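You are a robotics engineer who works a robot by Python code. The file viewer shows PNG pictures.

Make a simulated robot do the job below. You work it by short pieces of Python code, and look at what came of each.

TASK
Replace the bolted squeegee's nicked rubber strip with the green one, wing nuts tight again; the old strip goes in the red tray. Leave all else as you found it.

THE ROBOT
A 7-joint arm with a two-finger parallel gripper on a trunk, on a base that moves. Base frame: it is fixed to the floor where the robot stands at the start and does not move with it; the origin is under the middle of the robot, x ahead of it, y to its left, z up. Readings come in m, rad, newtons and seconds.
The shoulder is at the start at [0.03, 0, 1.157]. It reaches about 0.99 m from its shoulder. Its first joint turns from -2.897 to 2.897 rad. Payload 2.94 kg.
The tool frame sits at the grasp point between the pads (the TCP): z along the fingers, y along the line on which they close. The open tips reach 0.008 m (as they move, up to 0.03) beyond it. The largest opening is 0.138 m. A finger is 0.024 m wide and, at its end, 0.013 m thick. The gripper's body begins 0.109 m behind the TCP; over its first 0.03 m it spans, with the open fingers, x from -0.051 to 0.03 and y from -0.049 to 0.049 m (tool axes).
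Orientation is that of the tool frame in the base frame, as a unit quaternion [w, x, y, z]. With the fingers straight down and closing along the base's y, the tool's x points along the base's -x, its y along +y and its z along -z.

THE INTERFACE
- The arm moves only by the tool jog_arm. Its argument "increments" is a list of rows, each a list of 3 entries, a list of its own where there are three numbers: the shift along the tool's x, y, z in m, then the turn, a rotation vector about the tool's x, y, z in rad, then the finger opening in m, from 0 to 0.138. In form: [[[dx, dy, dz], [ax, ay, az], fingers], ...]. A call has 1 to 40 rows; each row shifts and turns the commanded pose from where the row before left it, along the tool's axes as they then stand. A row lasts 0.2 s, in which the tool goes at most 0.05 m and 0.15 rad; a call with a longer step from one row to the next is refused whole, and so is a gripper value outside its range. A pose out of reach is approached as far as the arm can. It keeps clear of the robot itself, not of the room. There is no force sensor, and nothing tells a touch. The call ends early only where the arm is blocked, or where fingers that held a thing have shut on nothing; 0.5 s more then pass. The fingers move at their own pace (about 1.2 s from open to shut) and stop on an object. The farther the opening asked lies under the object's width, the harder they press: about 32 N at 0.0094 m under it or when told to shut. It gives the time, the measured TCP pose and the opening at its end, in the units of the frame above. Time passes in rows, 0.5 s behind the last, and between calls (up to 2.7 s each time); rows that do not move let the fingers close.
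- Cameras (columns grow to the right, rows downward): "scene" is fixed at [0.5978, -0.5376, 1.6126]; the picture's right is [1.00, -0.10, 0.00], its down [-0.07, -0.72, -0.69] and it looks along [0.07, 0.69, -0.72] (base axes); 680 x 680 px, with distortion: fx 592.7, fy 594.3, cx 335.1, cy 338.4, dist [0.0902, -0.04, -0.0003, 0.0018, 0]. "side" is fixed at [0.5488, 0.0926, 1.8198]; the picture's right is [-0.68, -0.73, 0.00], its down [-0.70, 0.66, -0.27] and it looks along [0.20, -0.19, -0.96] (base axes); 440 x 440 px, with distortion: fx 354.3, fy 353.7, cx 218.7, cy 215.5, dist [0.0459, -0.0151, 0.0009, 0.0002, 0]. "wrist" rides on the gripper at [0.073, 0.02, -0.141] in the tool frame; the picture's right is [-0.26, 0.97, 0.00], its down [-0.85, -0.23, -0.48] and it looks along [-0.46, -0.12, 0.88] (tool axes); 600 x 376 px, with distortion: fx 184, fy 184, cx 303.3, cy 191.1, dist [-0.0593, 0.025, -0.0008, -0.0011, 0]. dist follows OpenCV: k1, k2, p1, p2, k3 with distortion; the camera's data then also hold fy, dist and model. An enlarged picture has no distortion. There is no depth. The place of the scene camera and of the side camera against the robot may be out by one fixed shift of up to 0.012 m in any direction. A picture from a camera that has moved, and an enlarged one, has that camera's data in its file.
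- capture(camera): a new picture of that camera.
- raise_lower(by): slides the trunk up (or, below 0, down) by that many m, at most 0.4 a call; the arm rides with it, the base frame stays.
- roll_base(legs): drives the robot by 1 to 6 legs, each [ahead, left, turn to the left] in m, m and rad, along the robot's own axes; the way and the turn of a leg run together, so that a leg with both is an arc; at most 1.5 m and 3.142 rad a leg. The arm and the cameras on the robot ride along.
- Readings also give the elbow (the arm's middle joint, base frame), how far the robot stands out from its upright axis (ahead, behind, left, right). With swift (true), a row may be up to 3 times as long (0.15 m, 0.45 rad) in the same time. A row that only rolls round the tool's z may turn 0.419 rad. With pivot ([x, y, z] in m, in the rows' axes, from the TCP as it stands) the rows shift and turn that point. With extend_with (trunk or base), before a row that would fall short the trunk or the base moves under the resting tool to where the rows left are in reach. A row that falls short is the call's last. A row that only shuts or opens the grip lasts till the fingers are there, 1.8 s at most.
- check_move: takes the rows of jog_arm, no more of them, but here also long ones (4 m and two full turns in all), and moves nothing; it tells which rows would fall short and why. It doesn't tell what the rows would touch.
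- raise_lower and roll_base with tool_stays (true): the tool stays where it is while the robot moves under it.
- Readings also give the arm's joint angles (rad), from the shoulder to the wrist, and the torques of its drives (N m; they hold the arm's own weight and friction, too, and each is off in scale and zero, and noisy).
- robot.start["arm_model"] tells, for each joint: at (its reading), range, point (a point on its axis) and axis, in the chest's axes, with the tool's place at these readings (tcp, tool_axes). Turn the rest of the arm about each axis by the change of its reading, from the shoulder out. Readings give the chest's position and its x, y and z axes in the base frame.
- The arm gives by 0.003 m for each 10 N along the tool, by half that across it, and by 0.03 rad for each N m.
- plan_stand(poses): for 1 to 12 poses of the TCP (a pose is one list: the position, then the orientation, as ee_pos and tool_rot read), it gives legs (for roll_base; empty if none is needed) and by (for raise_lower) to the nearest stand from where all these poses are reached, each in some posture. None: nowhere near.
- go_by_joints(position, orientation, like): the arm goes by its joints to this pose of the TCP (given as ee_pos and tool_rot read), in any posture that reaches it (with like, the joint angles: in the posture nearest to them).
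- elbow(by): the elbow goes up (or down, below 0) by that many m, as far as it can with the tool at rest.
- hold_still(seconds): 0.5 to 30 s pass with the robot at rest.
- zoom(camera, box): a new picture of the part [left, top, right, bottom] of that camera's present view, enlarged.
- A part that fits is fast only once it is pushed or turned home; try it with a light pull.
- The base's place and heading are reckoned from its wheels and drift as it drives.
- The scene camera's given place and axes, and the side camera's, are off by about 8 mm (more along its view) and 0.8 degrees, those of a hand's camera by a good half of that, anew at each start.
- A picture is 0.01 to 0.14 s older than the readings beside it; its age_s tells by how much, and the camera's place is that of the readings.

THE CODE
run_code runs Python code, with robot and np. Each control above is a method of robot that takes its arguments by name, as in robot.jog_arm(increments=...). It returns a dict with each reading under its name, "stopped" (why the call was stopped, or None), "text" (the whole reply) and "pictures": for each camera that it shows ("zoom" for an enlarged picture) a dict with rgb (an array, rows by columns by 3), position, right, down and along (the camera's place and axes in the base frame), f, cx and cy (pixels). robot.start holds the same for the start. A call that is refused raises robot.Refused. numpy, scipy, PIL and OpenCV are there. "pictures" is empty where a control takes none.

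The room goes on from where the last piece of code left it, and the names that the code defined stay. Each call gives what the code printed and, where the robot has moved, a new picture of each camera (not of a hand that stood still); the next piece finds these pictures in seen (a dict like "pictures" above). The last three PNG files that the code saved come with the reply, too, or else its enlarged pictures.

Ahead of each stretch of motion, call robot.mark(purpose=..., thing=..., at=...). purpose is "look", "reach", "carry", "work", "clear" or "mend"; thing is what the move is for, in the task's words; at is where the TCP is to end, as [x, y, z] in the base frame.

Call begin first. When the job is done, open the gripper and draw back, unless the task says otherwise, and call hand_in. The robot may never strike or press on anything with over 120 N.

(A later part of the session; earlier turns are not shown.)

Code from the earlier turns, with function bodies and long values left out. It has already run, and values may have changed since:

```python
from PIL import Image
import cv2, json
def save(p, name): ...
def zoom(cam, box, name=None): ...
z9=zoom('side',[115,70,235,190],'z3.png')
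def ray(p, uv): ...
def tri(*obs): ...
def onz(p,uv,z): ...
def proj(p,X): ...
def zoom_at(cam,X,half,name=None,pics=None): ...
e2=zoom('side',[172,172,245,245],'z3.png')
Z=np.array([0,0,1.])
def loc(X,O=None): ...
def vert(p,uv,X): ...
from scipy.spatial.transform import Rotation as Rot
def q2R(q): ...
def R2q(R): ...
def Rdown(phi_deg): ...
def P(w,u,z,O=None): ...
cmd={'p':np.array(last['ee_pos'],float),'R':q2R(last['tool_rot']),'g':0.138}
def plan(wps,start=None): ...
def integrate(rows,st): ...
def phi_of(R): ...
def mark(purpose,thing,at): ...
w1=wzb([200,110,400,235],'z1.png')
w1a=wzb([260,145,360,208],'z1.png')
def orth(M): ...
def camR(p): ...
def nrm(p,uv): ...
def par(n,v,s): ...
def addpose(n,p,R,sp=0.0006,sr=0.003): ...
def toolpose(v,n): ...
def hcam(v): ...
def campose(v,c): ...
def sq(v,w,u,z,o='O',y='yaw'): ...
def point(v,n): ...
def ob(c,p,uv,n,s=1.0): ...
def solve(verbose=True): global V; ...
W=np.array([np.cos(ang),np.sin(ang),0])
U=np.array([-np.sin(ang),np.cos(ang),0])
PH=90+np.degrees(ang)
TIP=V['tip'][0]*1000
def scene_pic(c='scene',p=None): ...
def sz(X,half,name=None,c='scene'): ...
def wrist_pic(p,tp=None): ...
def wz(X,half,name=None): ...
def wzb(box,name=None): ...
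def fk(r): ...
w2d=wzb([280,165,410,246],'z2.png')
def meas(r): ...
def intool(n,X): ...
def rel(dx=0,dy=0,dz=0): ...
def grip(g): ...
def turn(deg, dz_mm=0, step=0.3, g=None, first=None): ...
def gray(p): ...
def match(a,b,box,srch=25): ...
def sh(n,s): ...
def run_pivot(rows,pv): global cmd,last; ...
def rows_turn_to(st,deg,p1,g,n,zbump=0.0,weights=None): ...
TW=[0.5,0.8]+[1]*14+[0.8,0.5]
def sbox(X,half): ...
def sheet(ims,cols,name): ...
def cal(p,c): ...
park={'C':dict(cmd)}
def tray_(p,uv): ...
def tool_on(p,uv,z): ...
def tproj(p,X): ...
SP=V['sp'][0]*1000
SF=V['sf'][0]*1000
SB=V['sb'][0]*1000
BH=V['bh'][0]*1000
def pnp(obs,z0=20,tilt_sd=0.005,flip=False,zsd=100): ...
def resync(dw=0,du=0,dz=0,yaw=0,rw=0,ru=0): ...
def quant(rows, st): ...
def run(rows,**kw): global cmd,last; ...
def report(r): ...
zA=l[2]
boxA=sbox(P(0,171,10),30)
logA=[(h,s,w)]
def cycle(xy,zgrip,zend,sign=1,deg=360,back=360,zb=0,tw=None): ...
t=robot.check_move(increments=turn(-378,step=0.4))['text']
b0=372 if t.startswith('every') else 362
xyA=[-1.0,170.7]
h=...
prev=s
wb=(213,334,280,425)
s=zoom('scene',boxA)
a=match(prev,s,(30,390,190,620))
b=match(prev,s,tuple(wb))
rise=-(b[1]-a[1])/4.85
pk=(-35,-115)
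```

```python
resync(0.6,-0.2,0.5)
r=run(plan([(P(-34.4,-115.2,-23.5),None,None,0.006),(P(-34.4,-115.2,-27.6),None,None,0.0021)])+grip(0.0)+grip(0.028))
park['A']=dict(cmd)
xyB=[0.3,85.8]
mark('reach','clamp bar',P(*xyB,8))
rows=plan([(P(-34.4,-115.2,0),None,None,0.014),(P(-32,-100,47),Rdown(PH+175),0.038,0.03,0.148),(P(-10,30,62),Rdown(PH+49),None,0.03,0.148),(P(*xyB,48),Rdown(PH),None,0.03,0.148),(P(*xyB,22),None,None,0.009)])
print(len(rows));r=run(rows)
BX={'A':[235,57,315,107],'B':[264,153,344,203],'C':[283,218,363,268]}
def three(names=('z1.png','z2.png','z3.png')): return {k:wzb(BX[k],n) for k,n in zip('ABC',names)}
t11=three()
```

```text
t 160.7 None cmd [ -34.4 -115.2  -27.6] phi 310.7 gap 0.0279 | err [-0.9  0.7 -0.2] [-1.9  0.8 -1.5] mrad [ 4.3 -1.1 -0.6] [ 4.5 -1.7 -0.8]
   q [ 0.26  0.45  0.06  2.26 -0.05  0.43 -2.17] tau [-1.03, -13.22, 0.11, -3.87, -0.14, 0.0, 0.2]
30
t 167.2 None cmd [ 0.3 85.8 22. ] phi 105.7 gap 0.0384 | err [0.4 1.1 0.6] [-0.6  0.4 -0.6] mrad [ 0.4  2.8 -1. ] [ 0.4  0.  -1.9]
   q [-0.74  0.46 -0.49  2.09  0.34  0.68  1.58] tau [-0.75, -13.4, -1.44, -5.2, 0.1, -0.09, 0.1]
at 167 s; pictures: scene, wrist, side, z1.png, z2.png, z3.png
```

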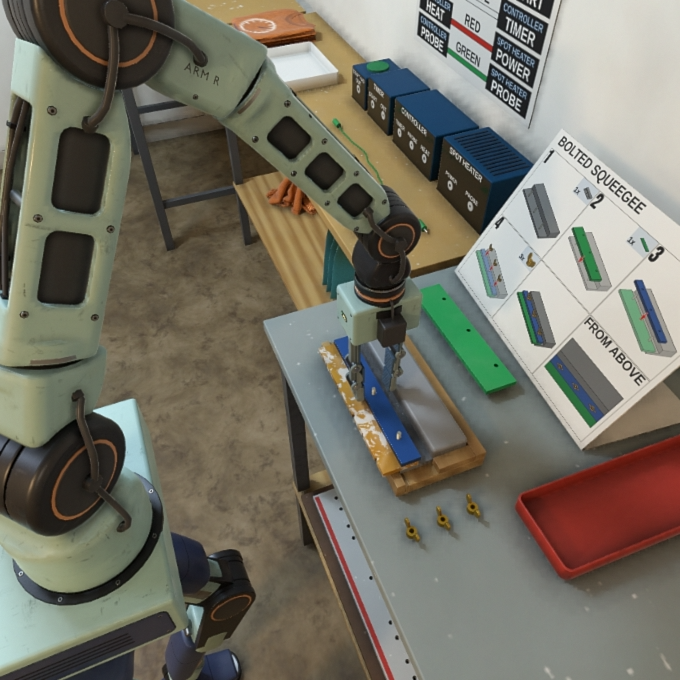

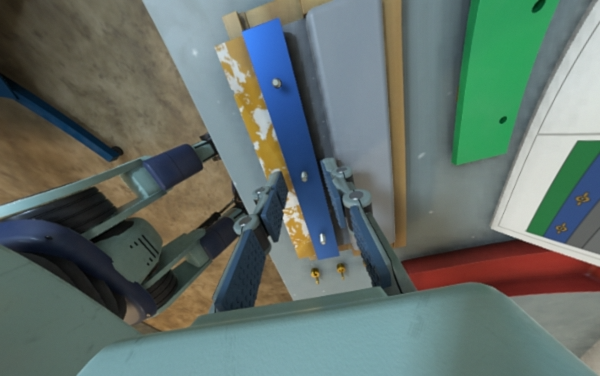

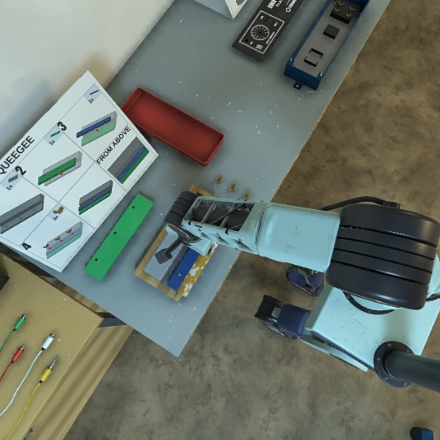

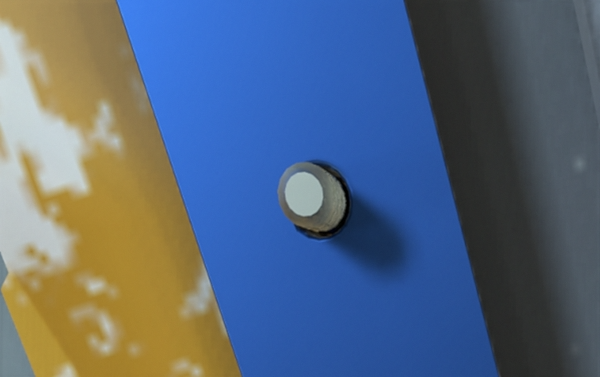

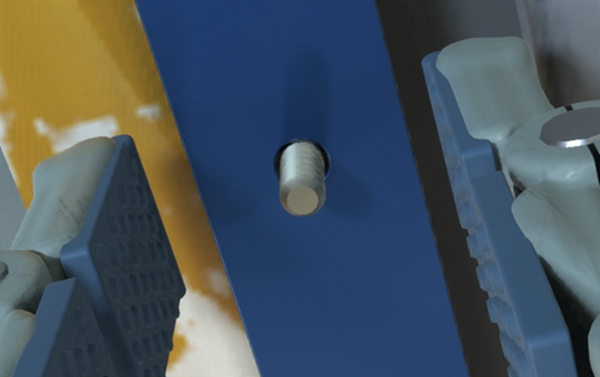

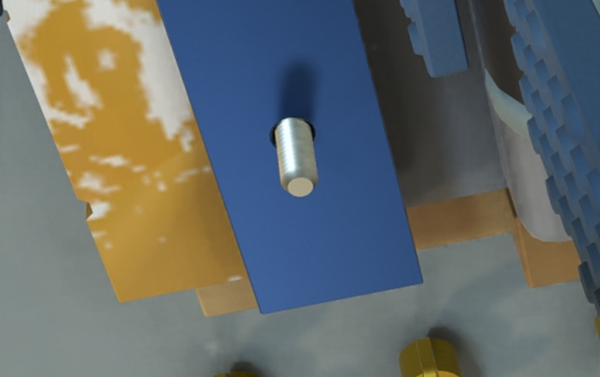

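```python
x=pnp([(t11['A'],(304,193.5),(0,SP,0)),(t11['B'],(302.5,200),(0,0,0)),(t11['C'],(300.5,186.5),(0,-SP,0))])
x11=x
def obj_ray(p,uv,x):
    M=Rot.from_rotvec(x[3:]).as_matrix()@np.array([[0,1,0],[1,0,0],[0,0,-1.]]);o,d=tray_(p,uv);return M.T@(o-x[:3]),M.T@d
def obj_on(p,uv,x,z):
    o,d=obj_ray(p,uv,x);return np.round(o+d*(z-o[2])/d[2],2)
print('bar corners',obj_on(t11['C'],(262,314),x,-BH),obj_on(t11['C'],(423,283),x,-BH),'holes',obj_on(t11['A'],(317,199),x,-BH),obj_on(t11['B'],(303,163),x,-BH),obj_on(t11['C'],(293,133),x,-BH))
def wray(p,uv,du=0):
    o,d=ray(p,uv);B=np.stack([W,U,Z]);return B@(o-V['O'])*1000-np.array([0,du,0]),B@d
L=[wray(cal(w2d,'p2'),(450,102)),wray(cal(e2,'side'),(185,150)),wray(cal(w1,'p1'),(480,212))]
o,d=obj_ray(t11['C'],(556,241),x);L.append((o+np.array([0,SP,0]),d))
for rad in (2,3,4,5):
    A=[];b=[]
    for o,d in L:
        n=np.array([d[2],-d[1]]);n/=np.linalg.norm(n);n*=np.sign(n[1]);A.append(n);b.append(n@o[1:]-rad)
    c,res,*_=np.linalg.lstsq(np.array(A),np.array(b),rcond=None);print(rad,'u end',c[0]-rad,'top',c[1]+rad,res)
assert np.hypot(x[0],x[1])<2
zt=TIP-BH-6.0   # stud top in tool z at grip
tgt=rel(x[0],x[1],x[2]-zt);print(loc(tgt))
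r=run(plan([(tgt,cmd['R']@Rot.from_rotvec([0,0,x[5]]).as_matrix(),None,0.005)]))
s12=sz(P(0,85,-5),30,'z3.png');t12=three((None,'z2.png',None))
```

```text
pnp t [-0.72  0.16 23.47] rot mrad [-0.   0.5  1. ] res [-0.1  0.   0.2 -0.1 -0.1  0.1]
bar corners [ -14.9  -125.86  -12.58] [  14.9  -125.87  -12.58] holes [ -0.15  85.58 -12.58] [  0.08  -0.11 -12.58] [ -0.03 -85.37 -12.58]
2 u end -39.59025655338478 top -13.988756293282382 [0.2392]
3 u end -39.72071749078326 top -13.524159019616068 [0.2711]
4 u end -39.85117842818173 top -13.059561745949754 [0.3063]
5 u end -39.98163936558021 top -12.59496447228343 [0.3449]
[ 0.5 85.1  8.3]
t 168.2 None cmd [ 0.5 85.1  8.3] phi 105.7 gap 0.0384 | err [-0.5  0.3  0.1] [-0.7  0.2 -0.6] mrad [ 0.4  2.8 -0. ] [0.4 0.5 0.4]
   q [-0.72  0.48 -0.48  2.09  0.36  0.64  1.56] tau [-1.07, -13.95, -1.57, -5.26, 0.0, -0.06, 0.18]
at 168 s; pictures: scene, wrist, side, z3.png, z2.png
```

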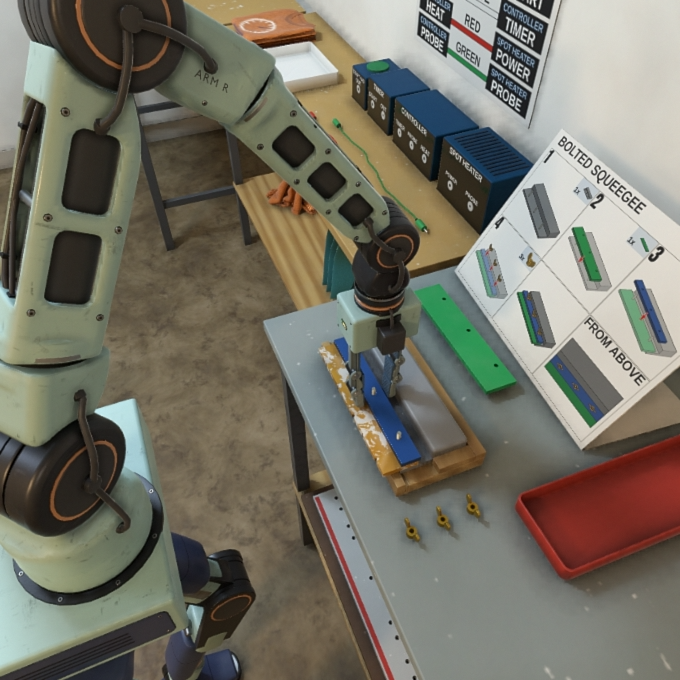

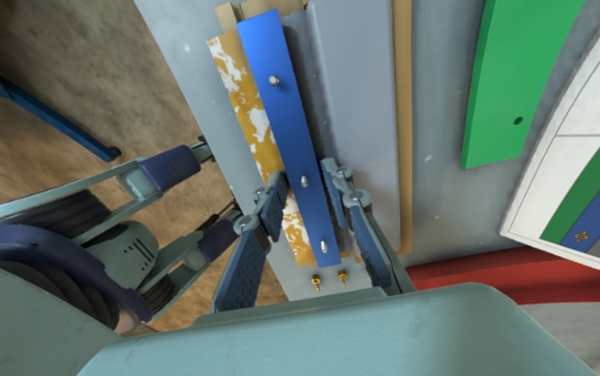

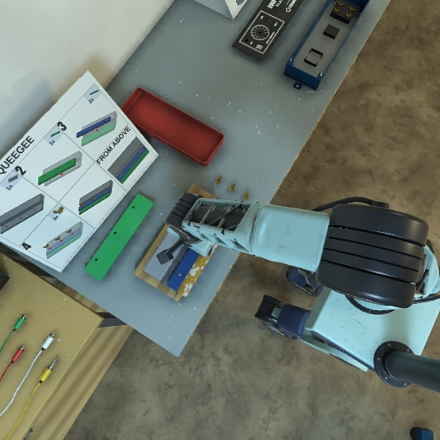

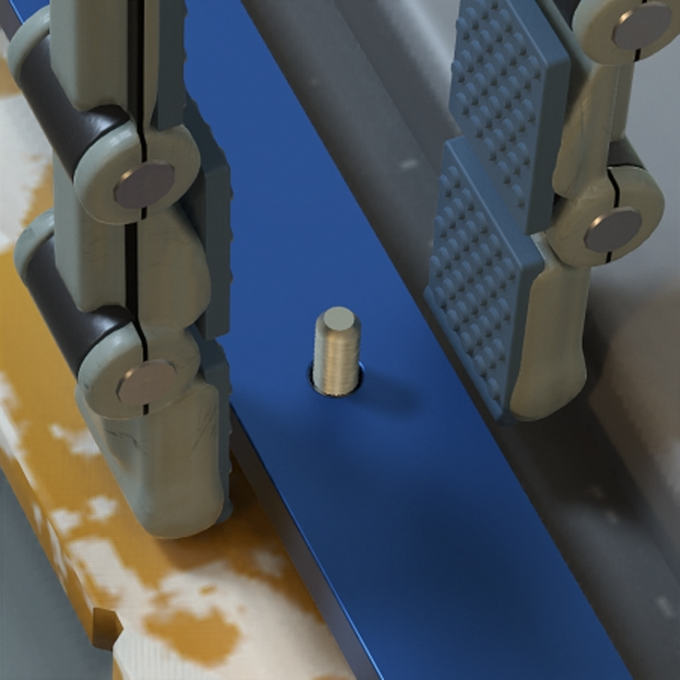

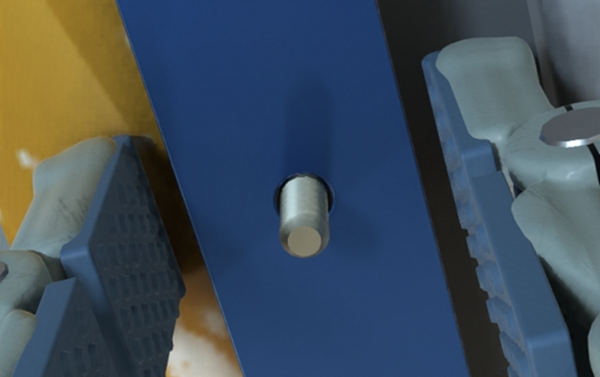

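```python
r=run(grip(0.018));t13=three((None,None,None));barseat=dict(cmd)
assert 0.026<r['finger_gap']<0.032
mark('carry','clamp bar',cmd['p']+0.064*W+0.0076*Z)
r=run(plan([(cmd['p']+Z*0.004,None,None,0.002),(cmd['p']+Z*0.030,None,None,0.004)]))
t14=three(('z1.png','z2.png',None));s14=zoom('scene',[305,320,485,500],'z3.png')
```

```text
t 168.9 None cmd [ 0.5 85.1  8.3] phi 105.7 gap 0.0303 | err [-0.6  0.4  0.2] [-0.9  0.3 -0.3] mrad [ 0.4  2.8 -0. ] [ 0.8  1.5 -1.4]
   q [-0.72  0.48 -0.48  2.09  0.36  0.64  1.56] tau [-0.25, -14.4, -1.87, -4.94, -0.1, 0.08, 0.04]
t 171.1 None cmd [ 0.5 85.1 38.3] phi 105.7 gap 0.0303 | err [ 0.3 -0.4  0.8] [-1.6  0.3 -1.5] mrad [ 0.4  2.8 -0. ] [1.2 1.4 1.4]
   q [-0.75  0.42 -0.51  2.08  0.31  0.71  1.6 ] tau [-0.96, -14.02, -2.37, -6.67, -0.17, 0.09, 0.19]
at 171 s; pictures: scene, wrist, side, z1.png, z2.png, z3.png
```

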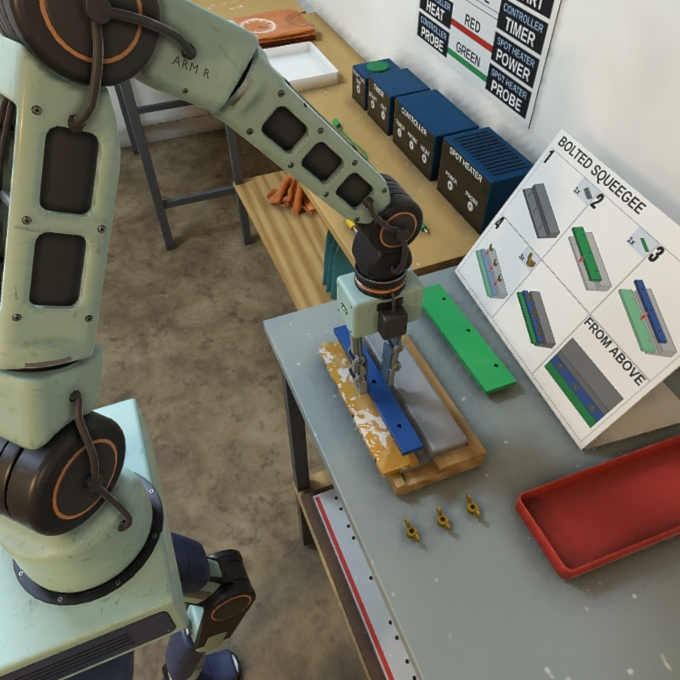

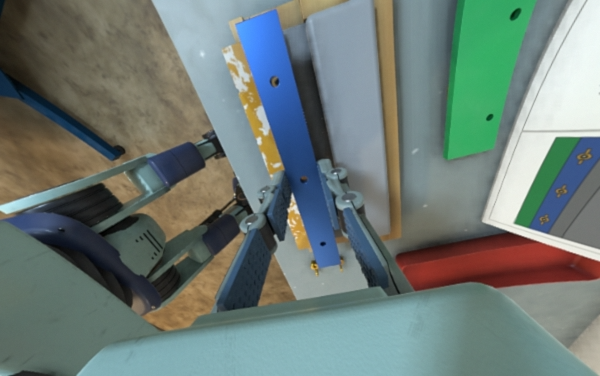

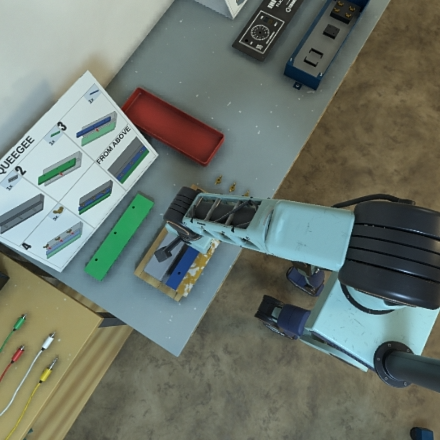

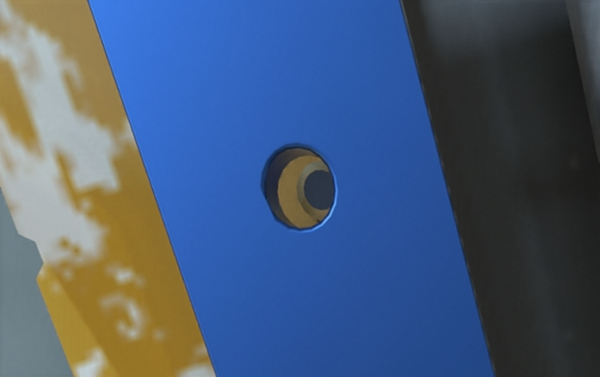

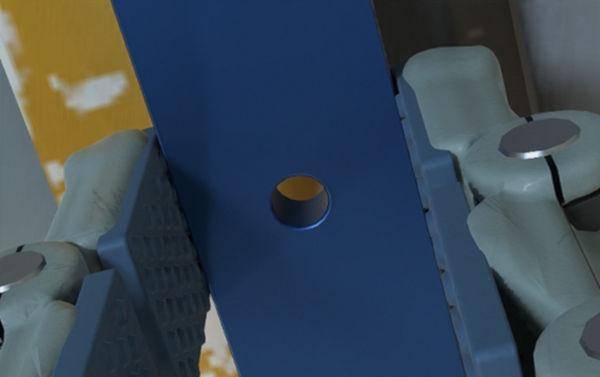

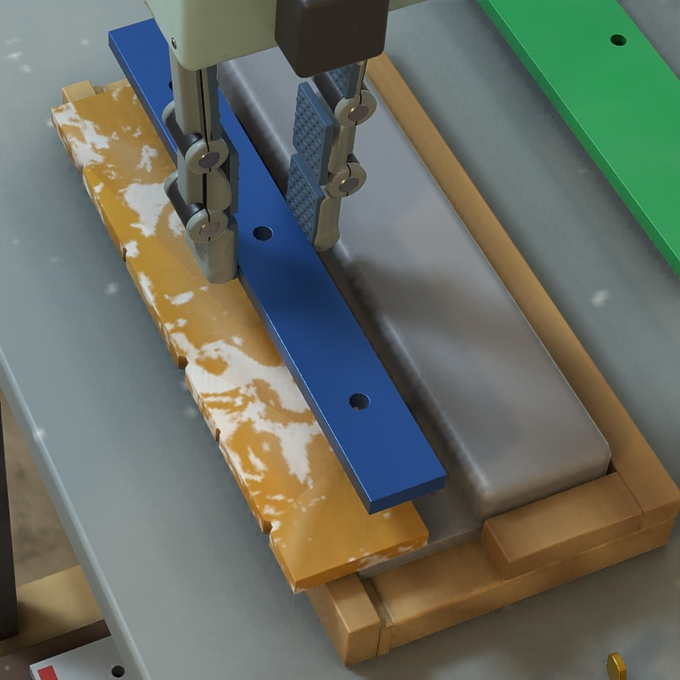

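```python
t14['top']=wzb([215,0,335,75]);t14['end']=wzb([350,200,450,263]);barhover=dict(cmd)
p0=barseat['p']
r=run(plan([(p0+0.055*W+0.028*Z,None,None,0.014),(p0+0.064*W+0.016*Z,None,None,0.008),(p0+0.064*W+0.0072*Z,None,None,0.0025)]))
t15={'A':wzb([170,70,270,133],'z1.png'),'B':wzb([200,160,300,223],'z2.png')};s15=zoom('scene',[385,385,495,495],'z3.png')
```

```text
t 173.3 None cmd [64.5 85.1 15.5] phi 105.7 gap 0.0303 | err [-1.2 -0.4  2. ] [-0.8 -0.3  1.3] mrad [ 2.  4. -0.] [ 0.5  2.1 -0.2]
   q [-0.64  0.59 -0.47  1.87  0.37  0.77  1.54] tau [-0.37, -13.33, -1.73, -4.98, 0.01, -0.2, 0.03]
at 173 s; pictures: scene, wrist, side, z1.png, z2.png, z3.png
```

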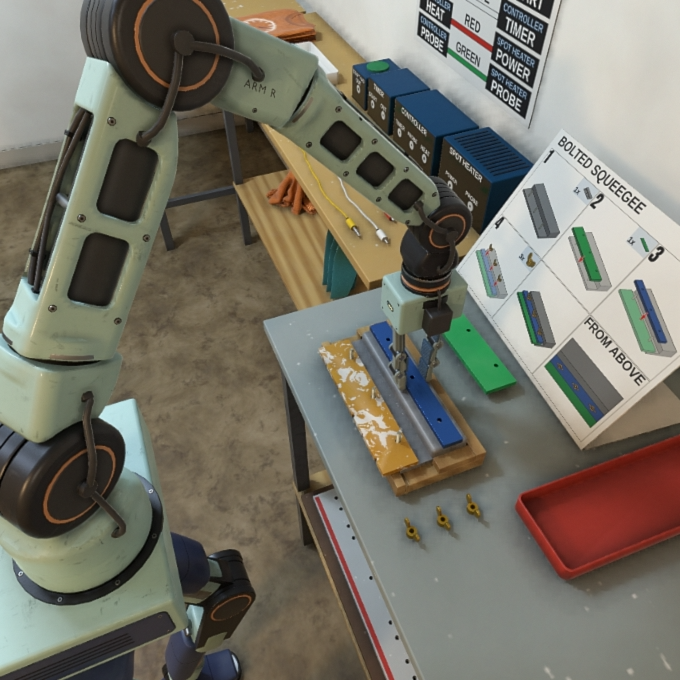

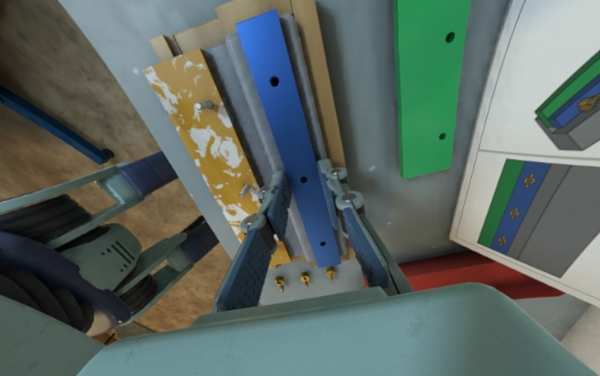

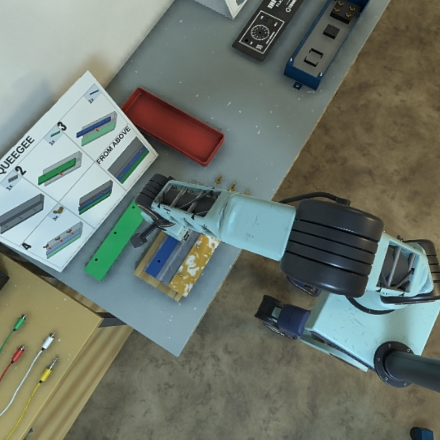

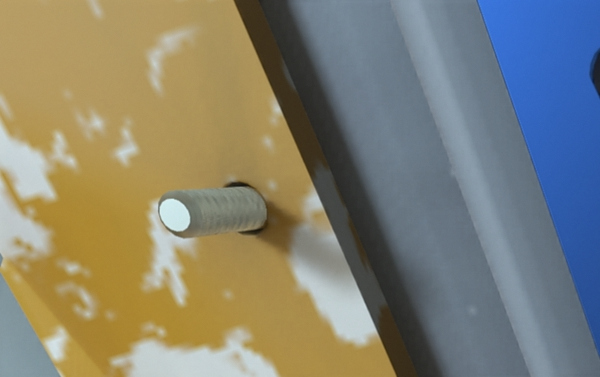

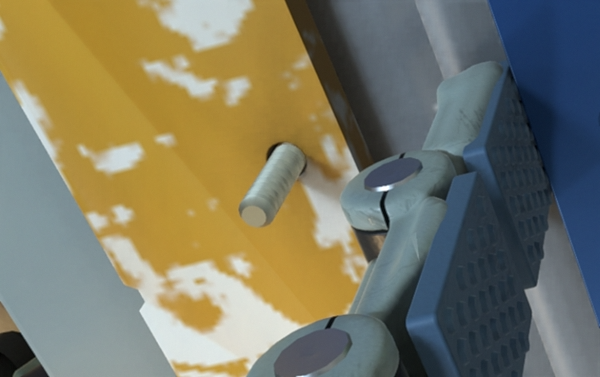

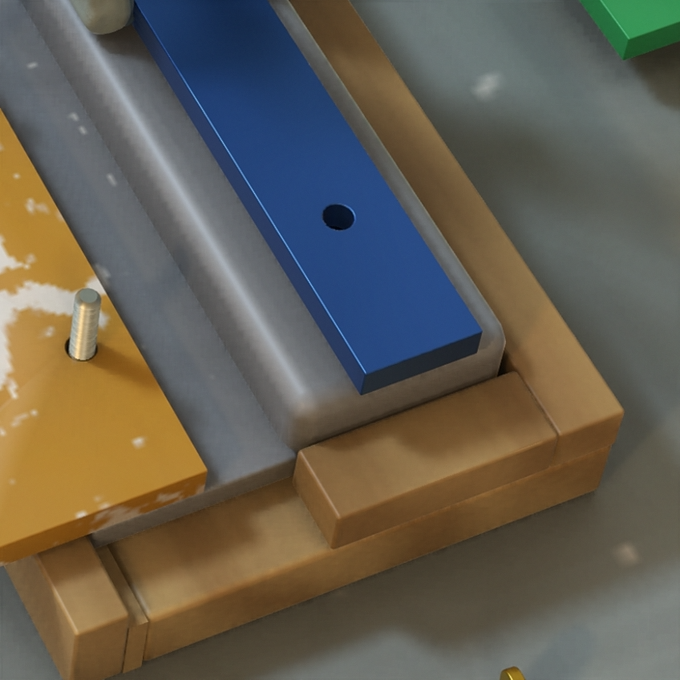

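```python
barpark=dict(cmd)
ws=(SB-SF)/2
mark('reach','old rubber strip',p0+ws/1000*W-0.010*Z)
r=run(grip(0.042)+plan([(p0+0.064*W+0.024*Z,None,None,0.009),(p0+0.048*W+0.034*Z,None,0.064,0.02),(p0+0.0*W+0.034*Z,None,None,0.02),(p0+ws/1000*W+0.026*Z,None,None,0.01),(p0+ws/1000*W+0.004*Z,None,None,0.008)]))
BS={'A':[250,51,330,101],'B':[240,130,400,230],'C':[295,218,375,268]}
def threeS(names=('z1.png','z2.png','z3.png')): return {k:wzb(BS[k],n) for k,n in zip('ABC',names)}
t16=threeS()
```

```text
t 176.6 None cmd [-14.7  85.1  12.3] phi 105.7 gap 0.0637 | err [-0.2  0.2  0.5] [-2.8  0.3 -0.7] mrad [ 1.6  1.2 -0. ] [ 2.8  1.5 -2. ]
   q [-0.74  0.44 -0.48  2.15  0.35  0.62  1.58] tau [-0.97, -13.61, -1.48, -4.49, -0.1, -0.09, 0.08]
at 177 s; pictures: scene, wrist, side, z1.png, z2.png, z3.png
```

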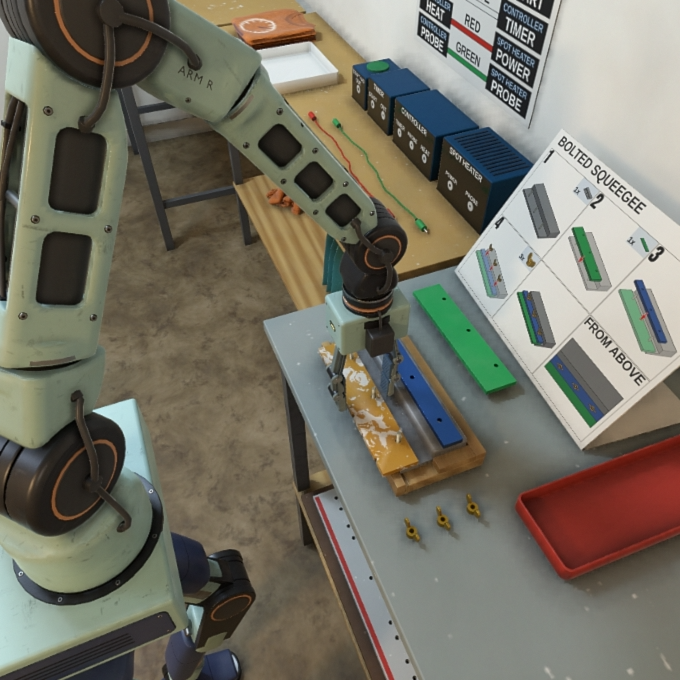

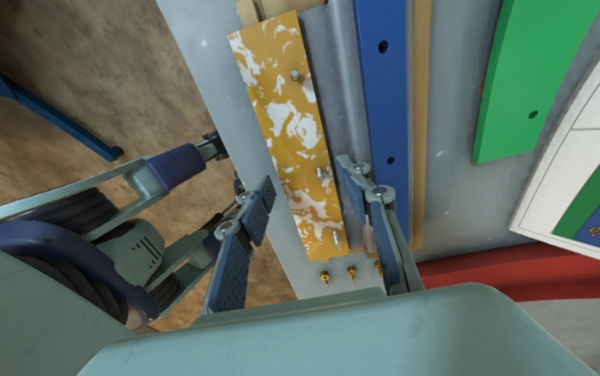

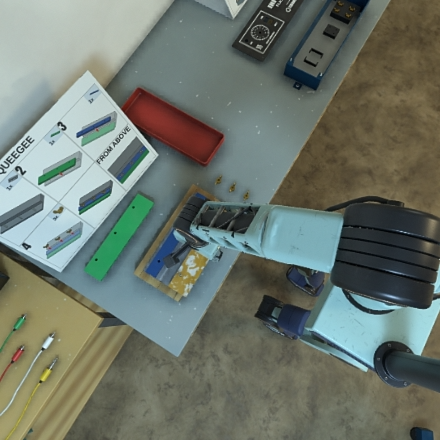

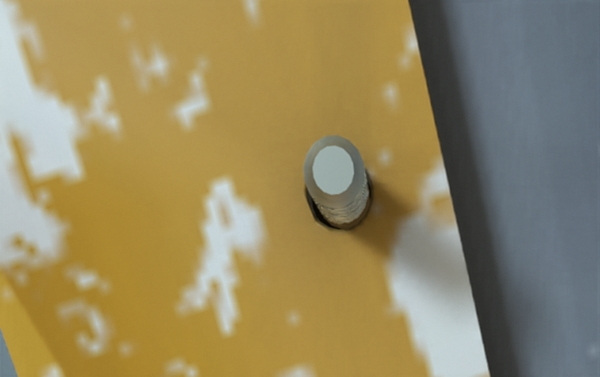

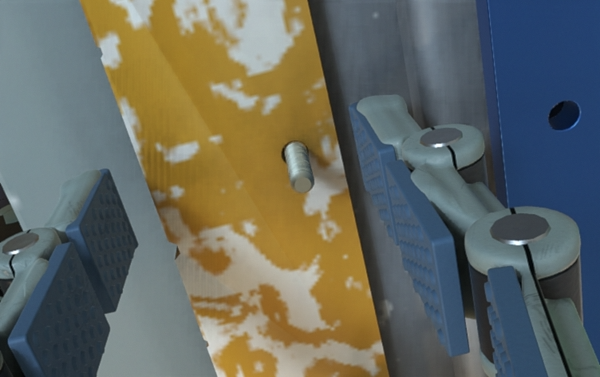

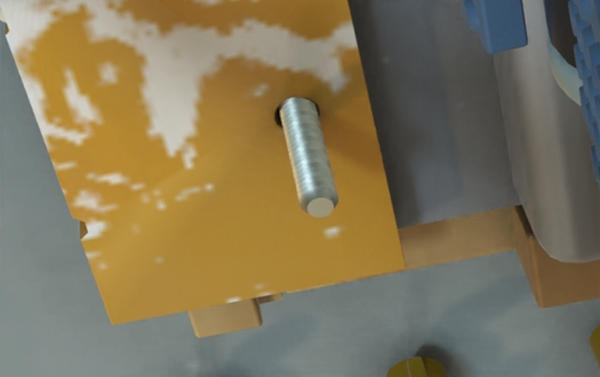

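```python
x=pnp([(t16['A'],(333.5,169.5),(0,SP,0)),(t16['B'],(302.5,184.5),(0,0,0)),(t16['C'],(320,207),(0,-SP,0))]);x16=x
for zz in (-20,-20.6,-21.5):
    print(zz,'holes',obj_on(t16['A'],(339,191),x,zz),obj_on(t16['B'],(296,154),x,zz),obj_on(t16['C'],(297.5,113),x,zz),'corners',obj_on(t16['C'],(112,325),x,zz),obj_on(t16['C'],(404,269),x,zz),'back',obj_on(t16['A'],(409,0),x,zz),obj_on(t16['A'],(489,376),x,zz),'front',obj_on(t16['B'],(150,187),x,zz))
def tool_onx(p,uv,xx):
    o,d=tray_(p,uv);return o+d*(xx-o[0])/d[0]
print(tool_onx(t16['B'],(108.5,168),12.36),tool_onx(t16['B'],(140,245),-12.36),tool_onx(t16['B'],(347,105),12.36))
print(tool_onx(w1a,(164,145),12.36),tool_onx(w1a,(209,273),-12.36),tool_onx(w1a,(321,102),12.36))
sc=cal(s15,'scene');X=onz(sc,(206,469),V['O'][2]-0.0206);print(loc(X,V['O']),(vert(sc,(205,490),X)-V['O'][2])*1000)
X=onz(sc,(362,376),V['O'][2]-0.004);print(loc(X,V['O']),(vert(sc,(360,394),X)-V['O'][2])*1000)
print('green',loc(V['G']),np.degrees(V['gyaw']-V['yaw']))
```

```text
pnp t [ 0.16 16.39 13.62] rot mrad [-0.   0.2  0.9] res [-0.1  0.   0.3 -0.1 -0.1  0. ]
-20 holes [ -0.27  85.3  -20.  ] [ -0.07   0.18 -20.  ] [ -0.1  -84.09 -20.  ] corners [ -41.98 -124.06  -20.  ] [  11.43 -124.14  -20.  ] back [ 11.71  99.67 -20.  ] [ 11.53  62.88 -20.  ] front [-41.54   1.42 -20.  ]
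-20.6 holes [ -0.27  85.35 -20.6 ] [ -0.08  -0.06 -20.6 ] [ -0.11 -84.62 -20.6 ] corners [ -42.13 -124.74  -20.6 ] [  11.46 -124.81  -20.6 ] back [ 11.74  99.78 -20.6 ] [ 11.56  62.86 -20.6 ] front [-41.69   1.18 -20.6 ]
-21.5 holes [ -0.29  85.43 -21.5 ] [ -0.09  -0.42 -21.5 ] [ -0.12 -85.42 -21.5 ] corners [ -42.36 -125.74  -21.5 ] [  11.51 -125.82  -21.5 ] back [ 11.79  99.93 -21.5 ] [ 11.61  62.82 -21.5 ] front [-41.92   0.82 -21.5 ]
[ 12.36   -32.276   27.0018] [-12.36   -32.2158  27.9588] [12.36   31.8453 27.2619]
[ 12.36   -13.4897  28.0281] [-12.36   -13.2528  28.4021] [12.36   12.9356 28.8428]
[ 11.7 -39.2 -20.6] -29.252288801897564
[ 48.9 -39.5  -4. ] -11.120346632305544
green [215.8 166.3 -38. ] [-0.0258]
at 177 s; pictures: none, as the robot has not moved
```

```python
tgt=rel(x[0],x[1]-15.25,x[2]-0.3)
r=run(plan([(tgt,cmd['R']@Rot.from_rotvec([0,0,x[5]]).as_matrix(),None,0.0045)])+grip(0.064)+grip(0.042));stripseat=dict(cmd)
BS['B']=[280,150,360,200]
t17=threeS((None,None,None));t17['top']=wzb([215,0,335,75]);t17['end']=wzb([360,210,460,273]);s17=sz(P(-15,85,-15),36,'z2.png')
assert 0.05<r['finger_gap']<0.057
mark('carry','old rubber strip',P(255,-200,-25))
r=run(plan([(cmd['p']+Z*0.004,None,None,0.002),(cmd['p']+Z*0.036,None,None,0.004)]));striphover=dict(cmd)
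t18=threeS(('z1.png',None,None));t18['top']=wzb([215,0,335,75]);t18['end']=wzb([360,210,460,273]);t18['bar']=wzb([330,30,430,93]);s18=zoom('scene',[305,320,485,500],'z3.png')
```

```text
t 178.3 None cmd [-13.6  85.3  -1. ] phi 105.6 gap 0.0541 | err [-2.3  1.5 -0.3] [-2.6  1.2 -0.9] mrad [1.6 1.2 1. ] [2.2 0.4 1.3]
   q [-0.72  0.48 -0.45  2.15  0.37  0.59  1.56] tau [-1.09, -12.59, -2.01, -4.76, -0.17, 0.03, 0.21]
t 180.6 None cmd [-13.6  85.3  35. ] phi 105.6 gap 0.0541 | err [-1.3  0.6  0.6] [-2.   0.1 -0.8] mrad [1.6 1.2 1. ] [ 2.5  0.2 -0.1]
   q [-0.76  0.4  -0.5   2.13  0.3   0.68  1.62] tau [-0.45, -12.4, -1.35, -5.98, -0.16, 0.01, 0.12]
at 181 s; pictures: scene, wrist, side, z2.png, z1.png, z3.png
```

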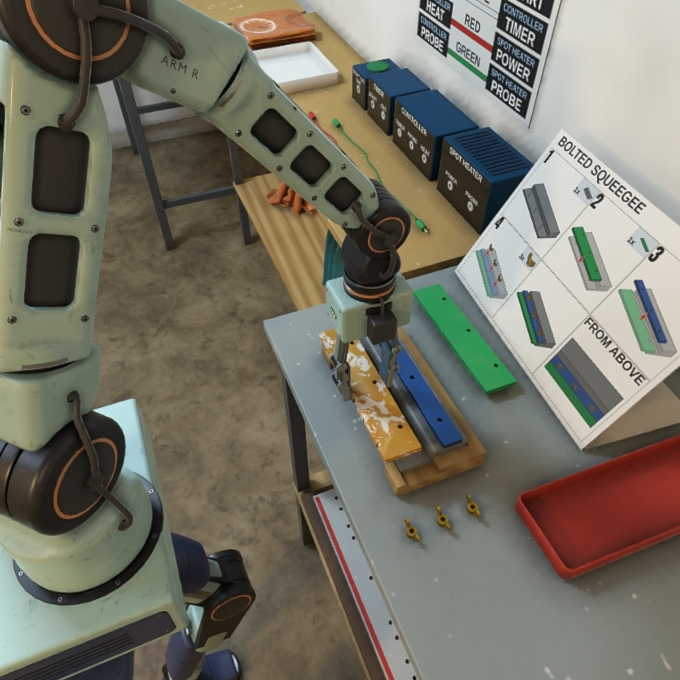

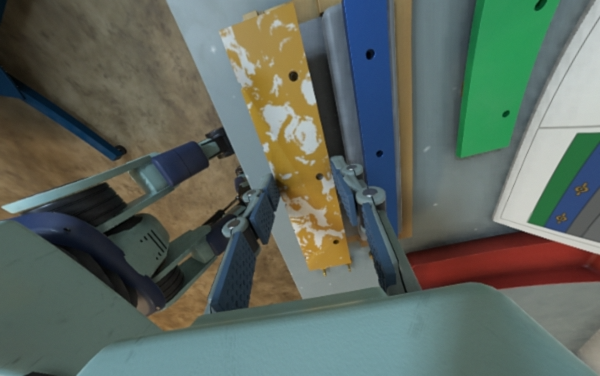

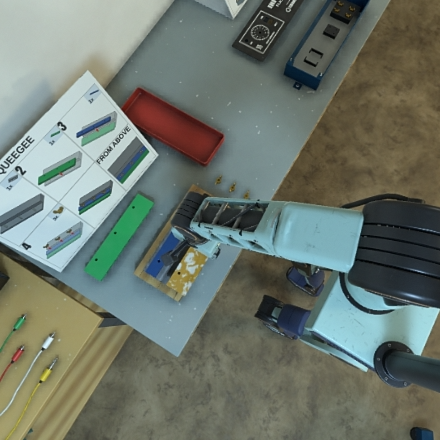

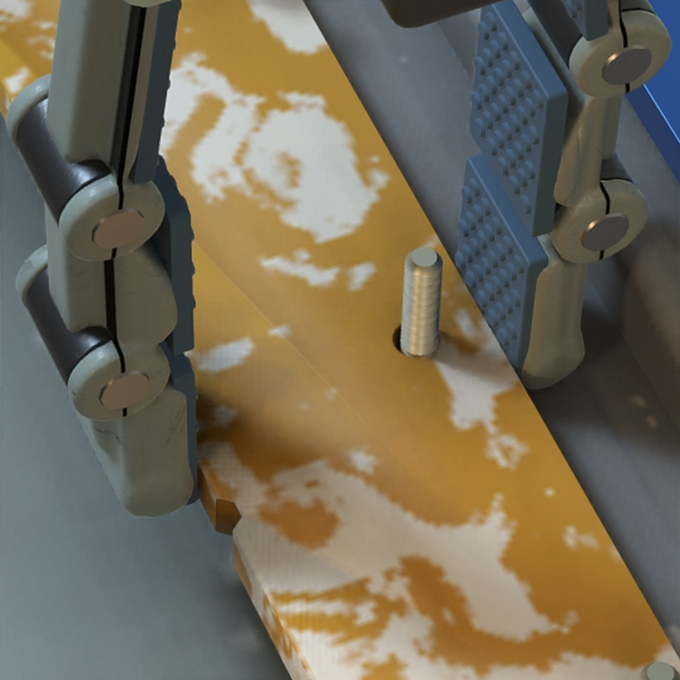

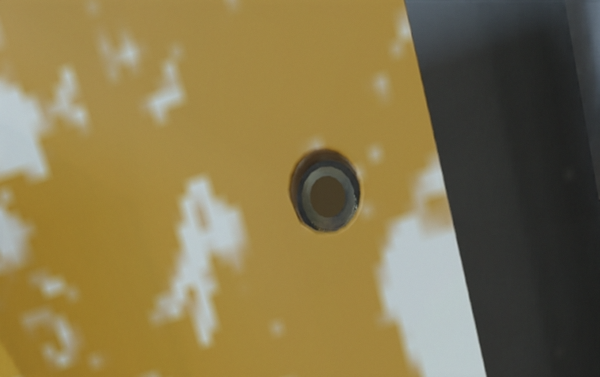

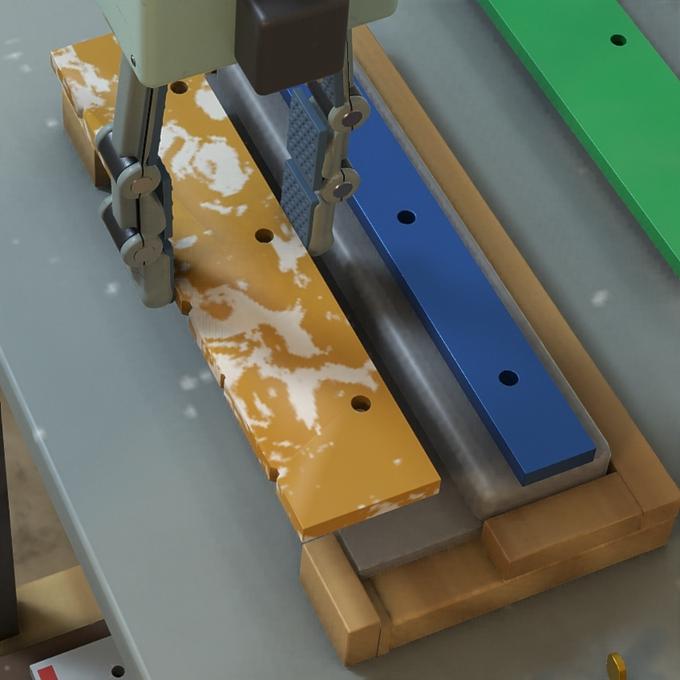

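```python
resync(-1.5,0.4,0)
for d in (barseat,barhover,barpark,stripseat,striphover): d['p']=d['p']+(-1.5*W+0.4*U)/1000
ty1=zoom('scene',[500,410,680,590],'z1.png');ty2=zoom('side',[70,50,240,220],'z2.png')
Image.fromarray(cv2.resize(seen['scene']['rgb'][100:480,420:680],None,fx=2,fy=2)).save('z3.png')
```

```text
at 181 s; pictures: z1.png, z2.png, z3.png
```

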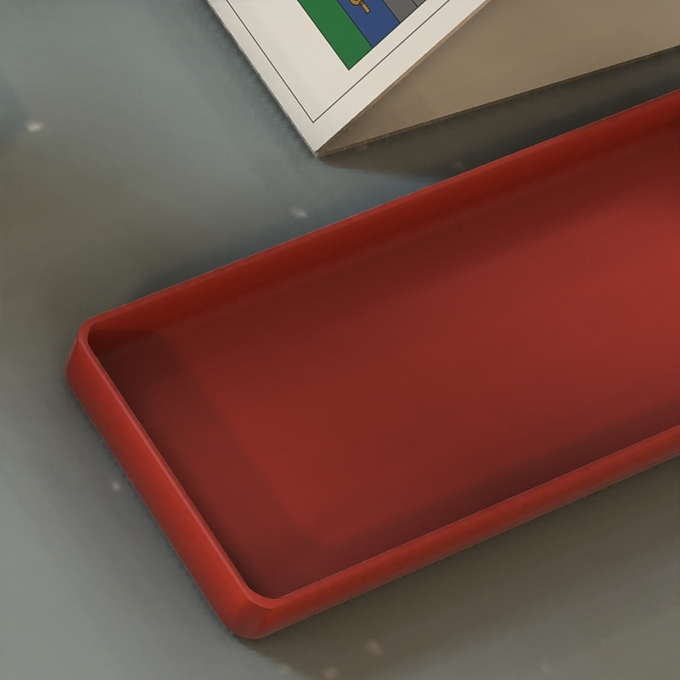

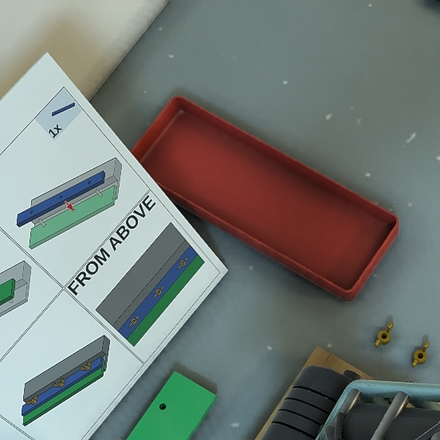

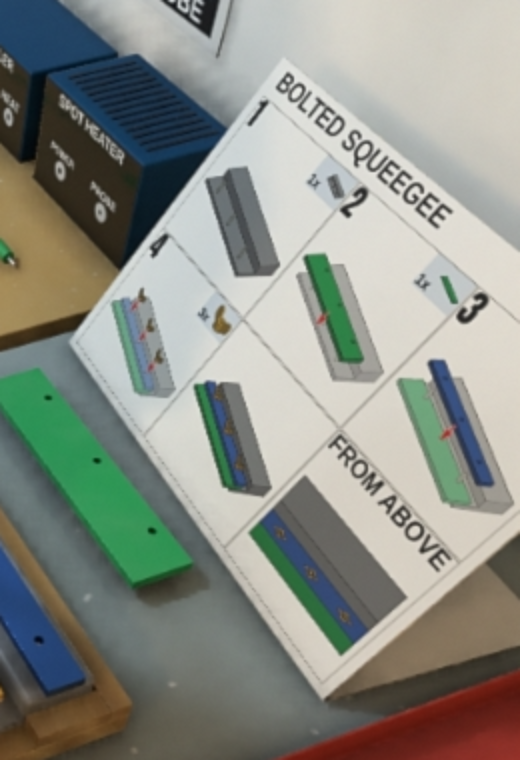

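```python
a=cal(ty1,'scene');b=cal(ty2,'side');b9=cal(z9,'side')
X1,e1=tri((a,(85,323)),(b9,(333,340)));X2,e2_=tri((a,(266,606)),(b9,(398,235)));print(loc(X1),e1,loc(X2),e2_)
zr=(X1[2]+X2[2])/2
for uv in [(86,65),(25,142),(100,206),(300,331),(120,76),(380,222)]: print('rim',loc(onz(b9,uv,zr)))
for uv in [(120,305),(670,93),(300,598),(670,430)]: print('rimS',loc(onz(a,uv,zr)))
Xc,e=tri((a,(314,152)),(b,(227,271)));print('card BR',loc(Xc),e)
Xl,e=tri((scene_pic(),(455,271)),(scene_pic('side'),(60,271)));print('card BL',loc(Xl),e)
# card right edge direction: intersection of two planes
def plane(p,u1,u2):
    n=np.cross(ray(p,u1)[1],ray(p,u2)[1]);return n/np.linalg.norm(n)
dd=np.cross(plane(a,(314,152),(489,0)),plane(b,(227,271),(47,52)));dd/=np.linalg.norm(dd);dd*=np.sign(dd[2]);print(dd@W,dd@U,dd[2])
o,d=ray(b,(47,52));t=np.linalg.lstsq(np.stack([dd,-d],1),o-Xc,rcond=None)[0];print('card TR',loc(Xc+dd*t[0]))
for ph in (PH-90,PH+90):
    rows=plan([(P(-10,60,70),None,None,0.02),(P(60,-150,75),Rdown((PH+ph*3)/4),None,0.03),(P(150,-188,70),Rdown(ph),None,0.03),(P(258,-188,55),None,None,0.03),(P(258,-188,-24),None,None,0.02)])
    print(ph,len(rows),robot.check_move(increments=rows)['text'])
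```

```text
[ 111.1 -132.6  -22.6] [0.001853686838631151, 0.0018536868386311758] [ 113.6 -237.6  -28.5] [0.00048449461642926183, 0.0004844946164294287]
rim [ 414.1 -236.7  -25.5]
rim [ 415.5 -151.7  -25.5]
rim [ 330.5 -135.3  -25.5]
rim [ 136.  -126.   -25.5]
rim [ 384.1 -242.6  -25.5]
rim [ 131.5 -238.8  -25.5]
rimS [ 129.9 -130.4  -25.5]
rimS [ 372.9 -133.   -25.5]
rimS [ 123.3 -240.1  -25.5]
rimS [ 274.3 -239.3  -25.5]
card BR [252.  -91.8 -54.7] [0.00014041196598986116, 0.0001404119659898929]
card BL [284.9 327.  -53.6] [0.0015409953128950752, 0.0015409953128952215]
0.4978141359193943 -0.04591856801080688 0.8660673017673994
card TR [ 402.2 -105.6  206.6]
15.76836212924097 24 every row is in reach
195.76836212924098 24 every row is in reach
at 181 s; pictures: scene, wrist, side
```

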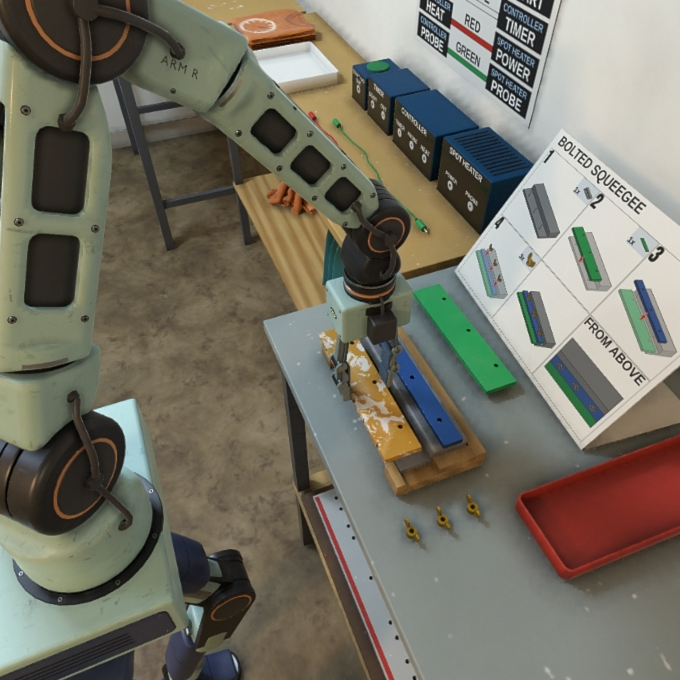

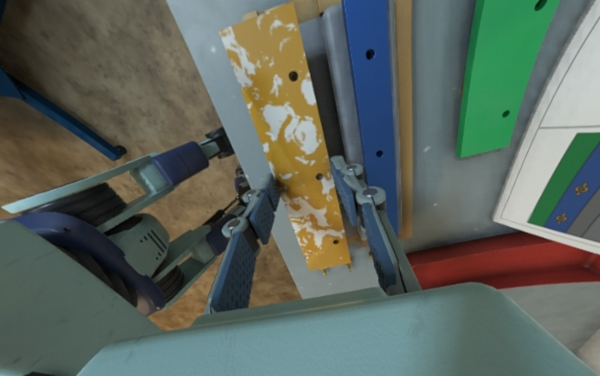

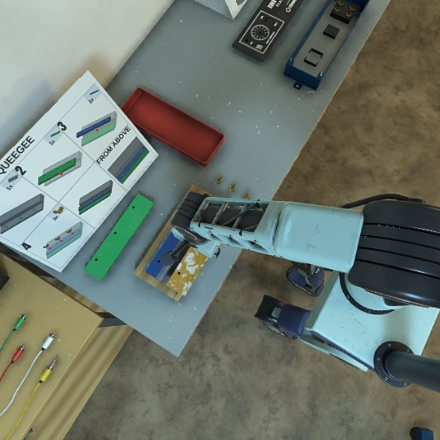

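```python
mark('carry','old rubber strip',P(259,-186,-26))
rows=plan([(P(-12,70,58),None,None,0.016),(P(60,-120,72),Rdown(PH+55),None,0.032),(P(160,-182,66),Rdown(PH+85),None,0.032),(P(245,-186,48),Rdown(PH+89.5),None,0.03),(P(259,-186,25),None,None,0.016),(P(259,-186,0),None,None,0.01)])
r=run(rows)
s19=zoom('scene',[500,410,680,590],'z1.png');w19=wzb([150,0,450,188],'z2.png');w19b=wzb([200,170,440,320],'z3.png')
```

```text
t 185.2 None cmd [ 259. -186.   -0.] phi 195.2 gap 0.0541 | err [ 0.1  0.7 -0.7] [-1.6 -0.1 -2.6] mrad [-1.4  4.2  0.8] [-0.7  5.   1.6]
   q [ 0.12  1.08 -0.21  0.91  0.2   1.17 -0.3 ] tau [-0.29, -24.92, -1.07, -8.0, -0.04, -0.03, 0.07]
at 185 s; pictures: scene, wrist, side, z1.png, z2.png, z3.png
```

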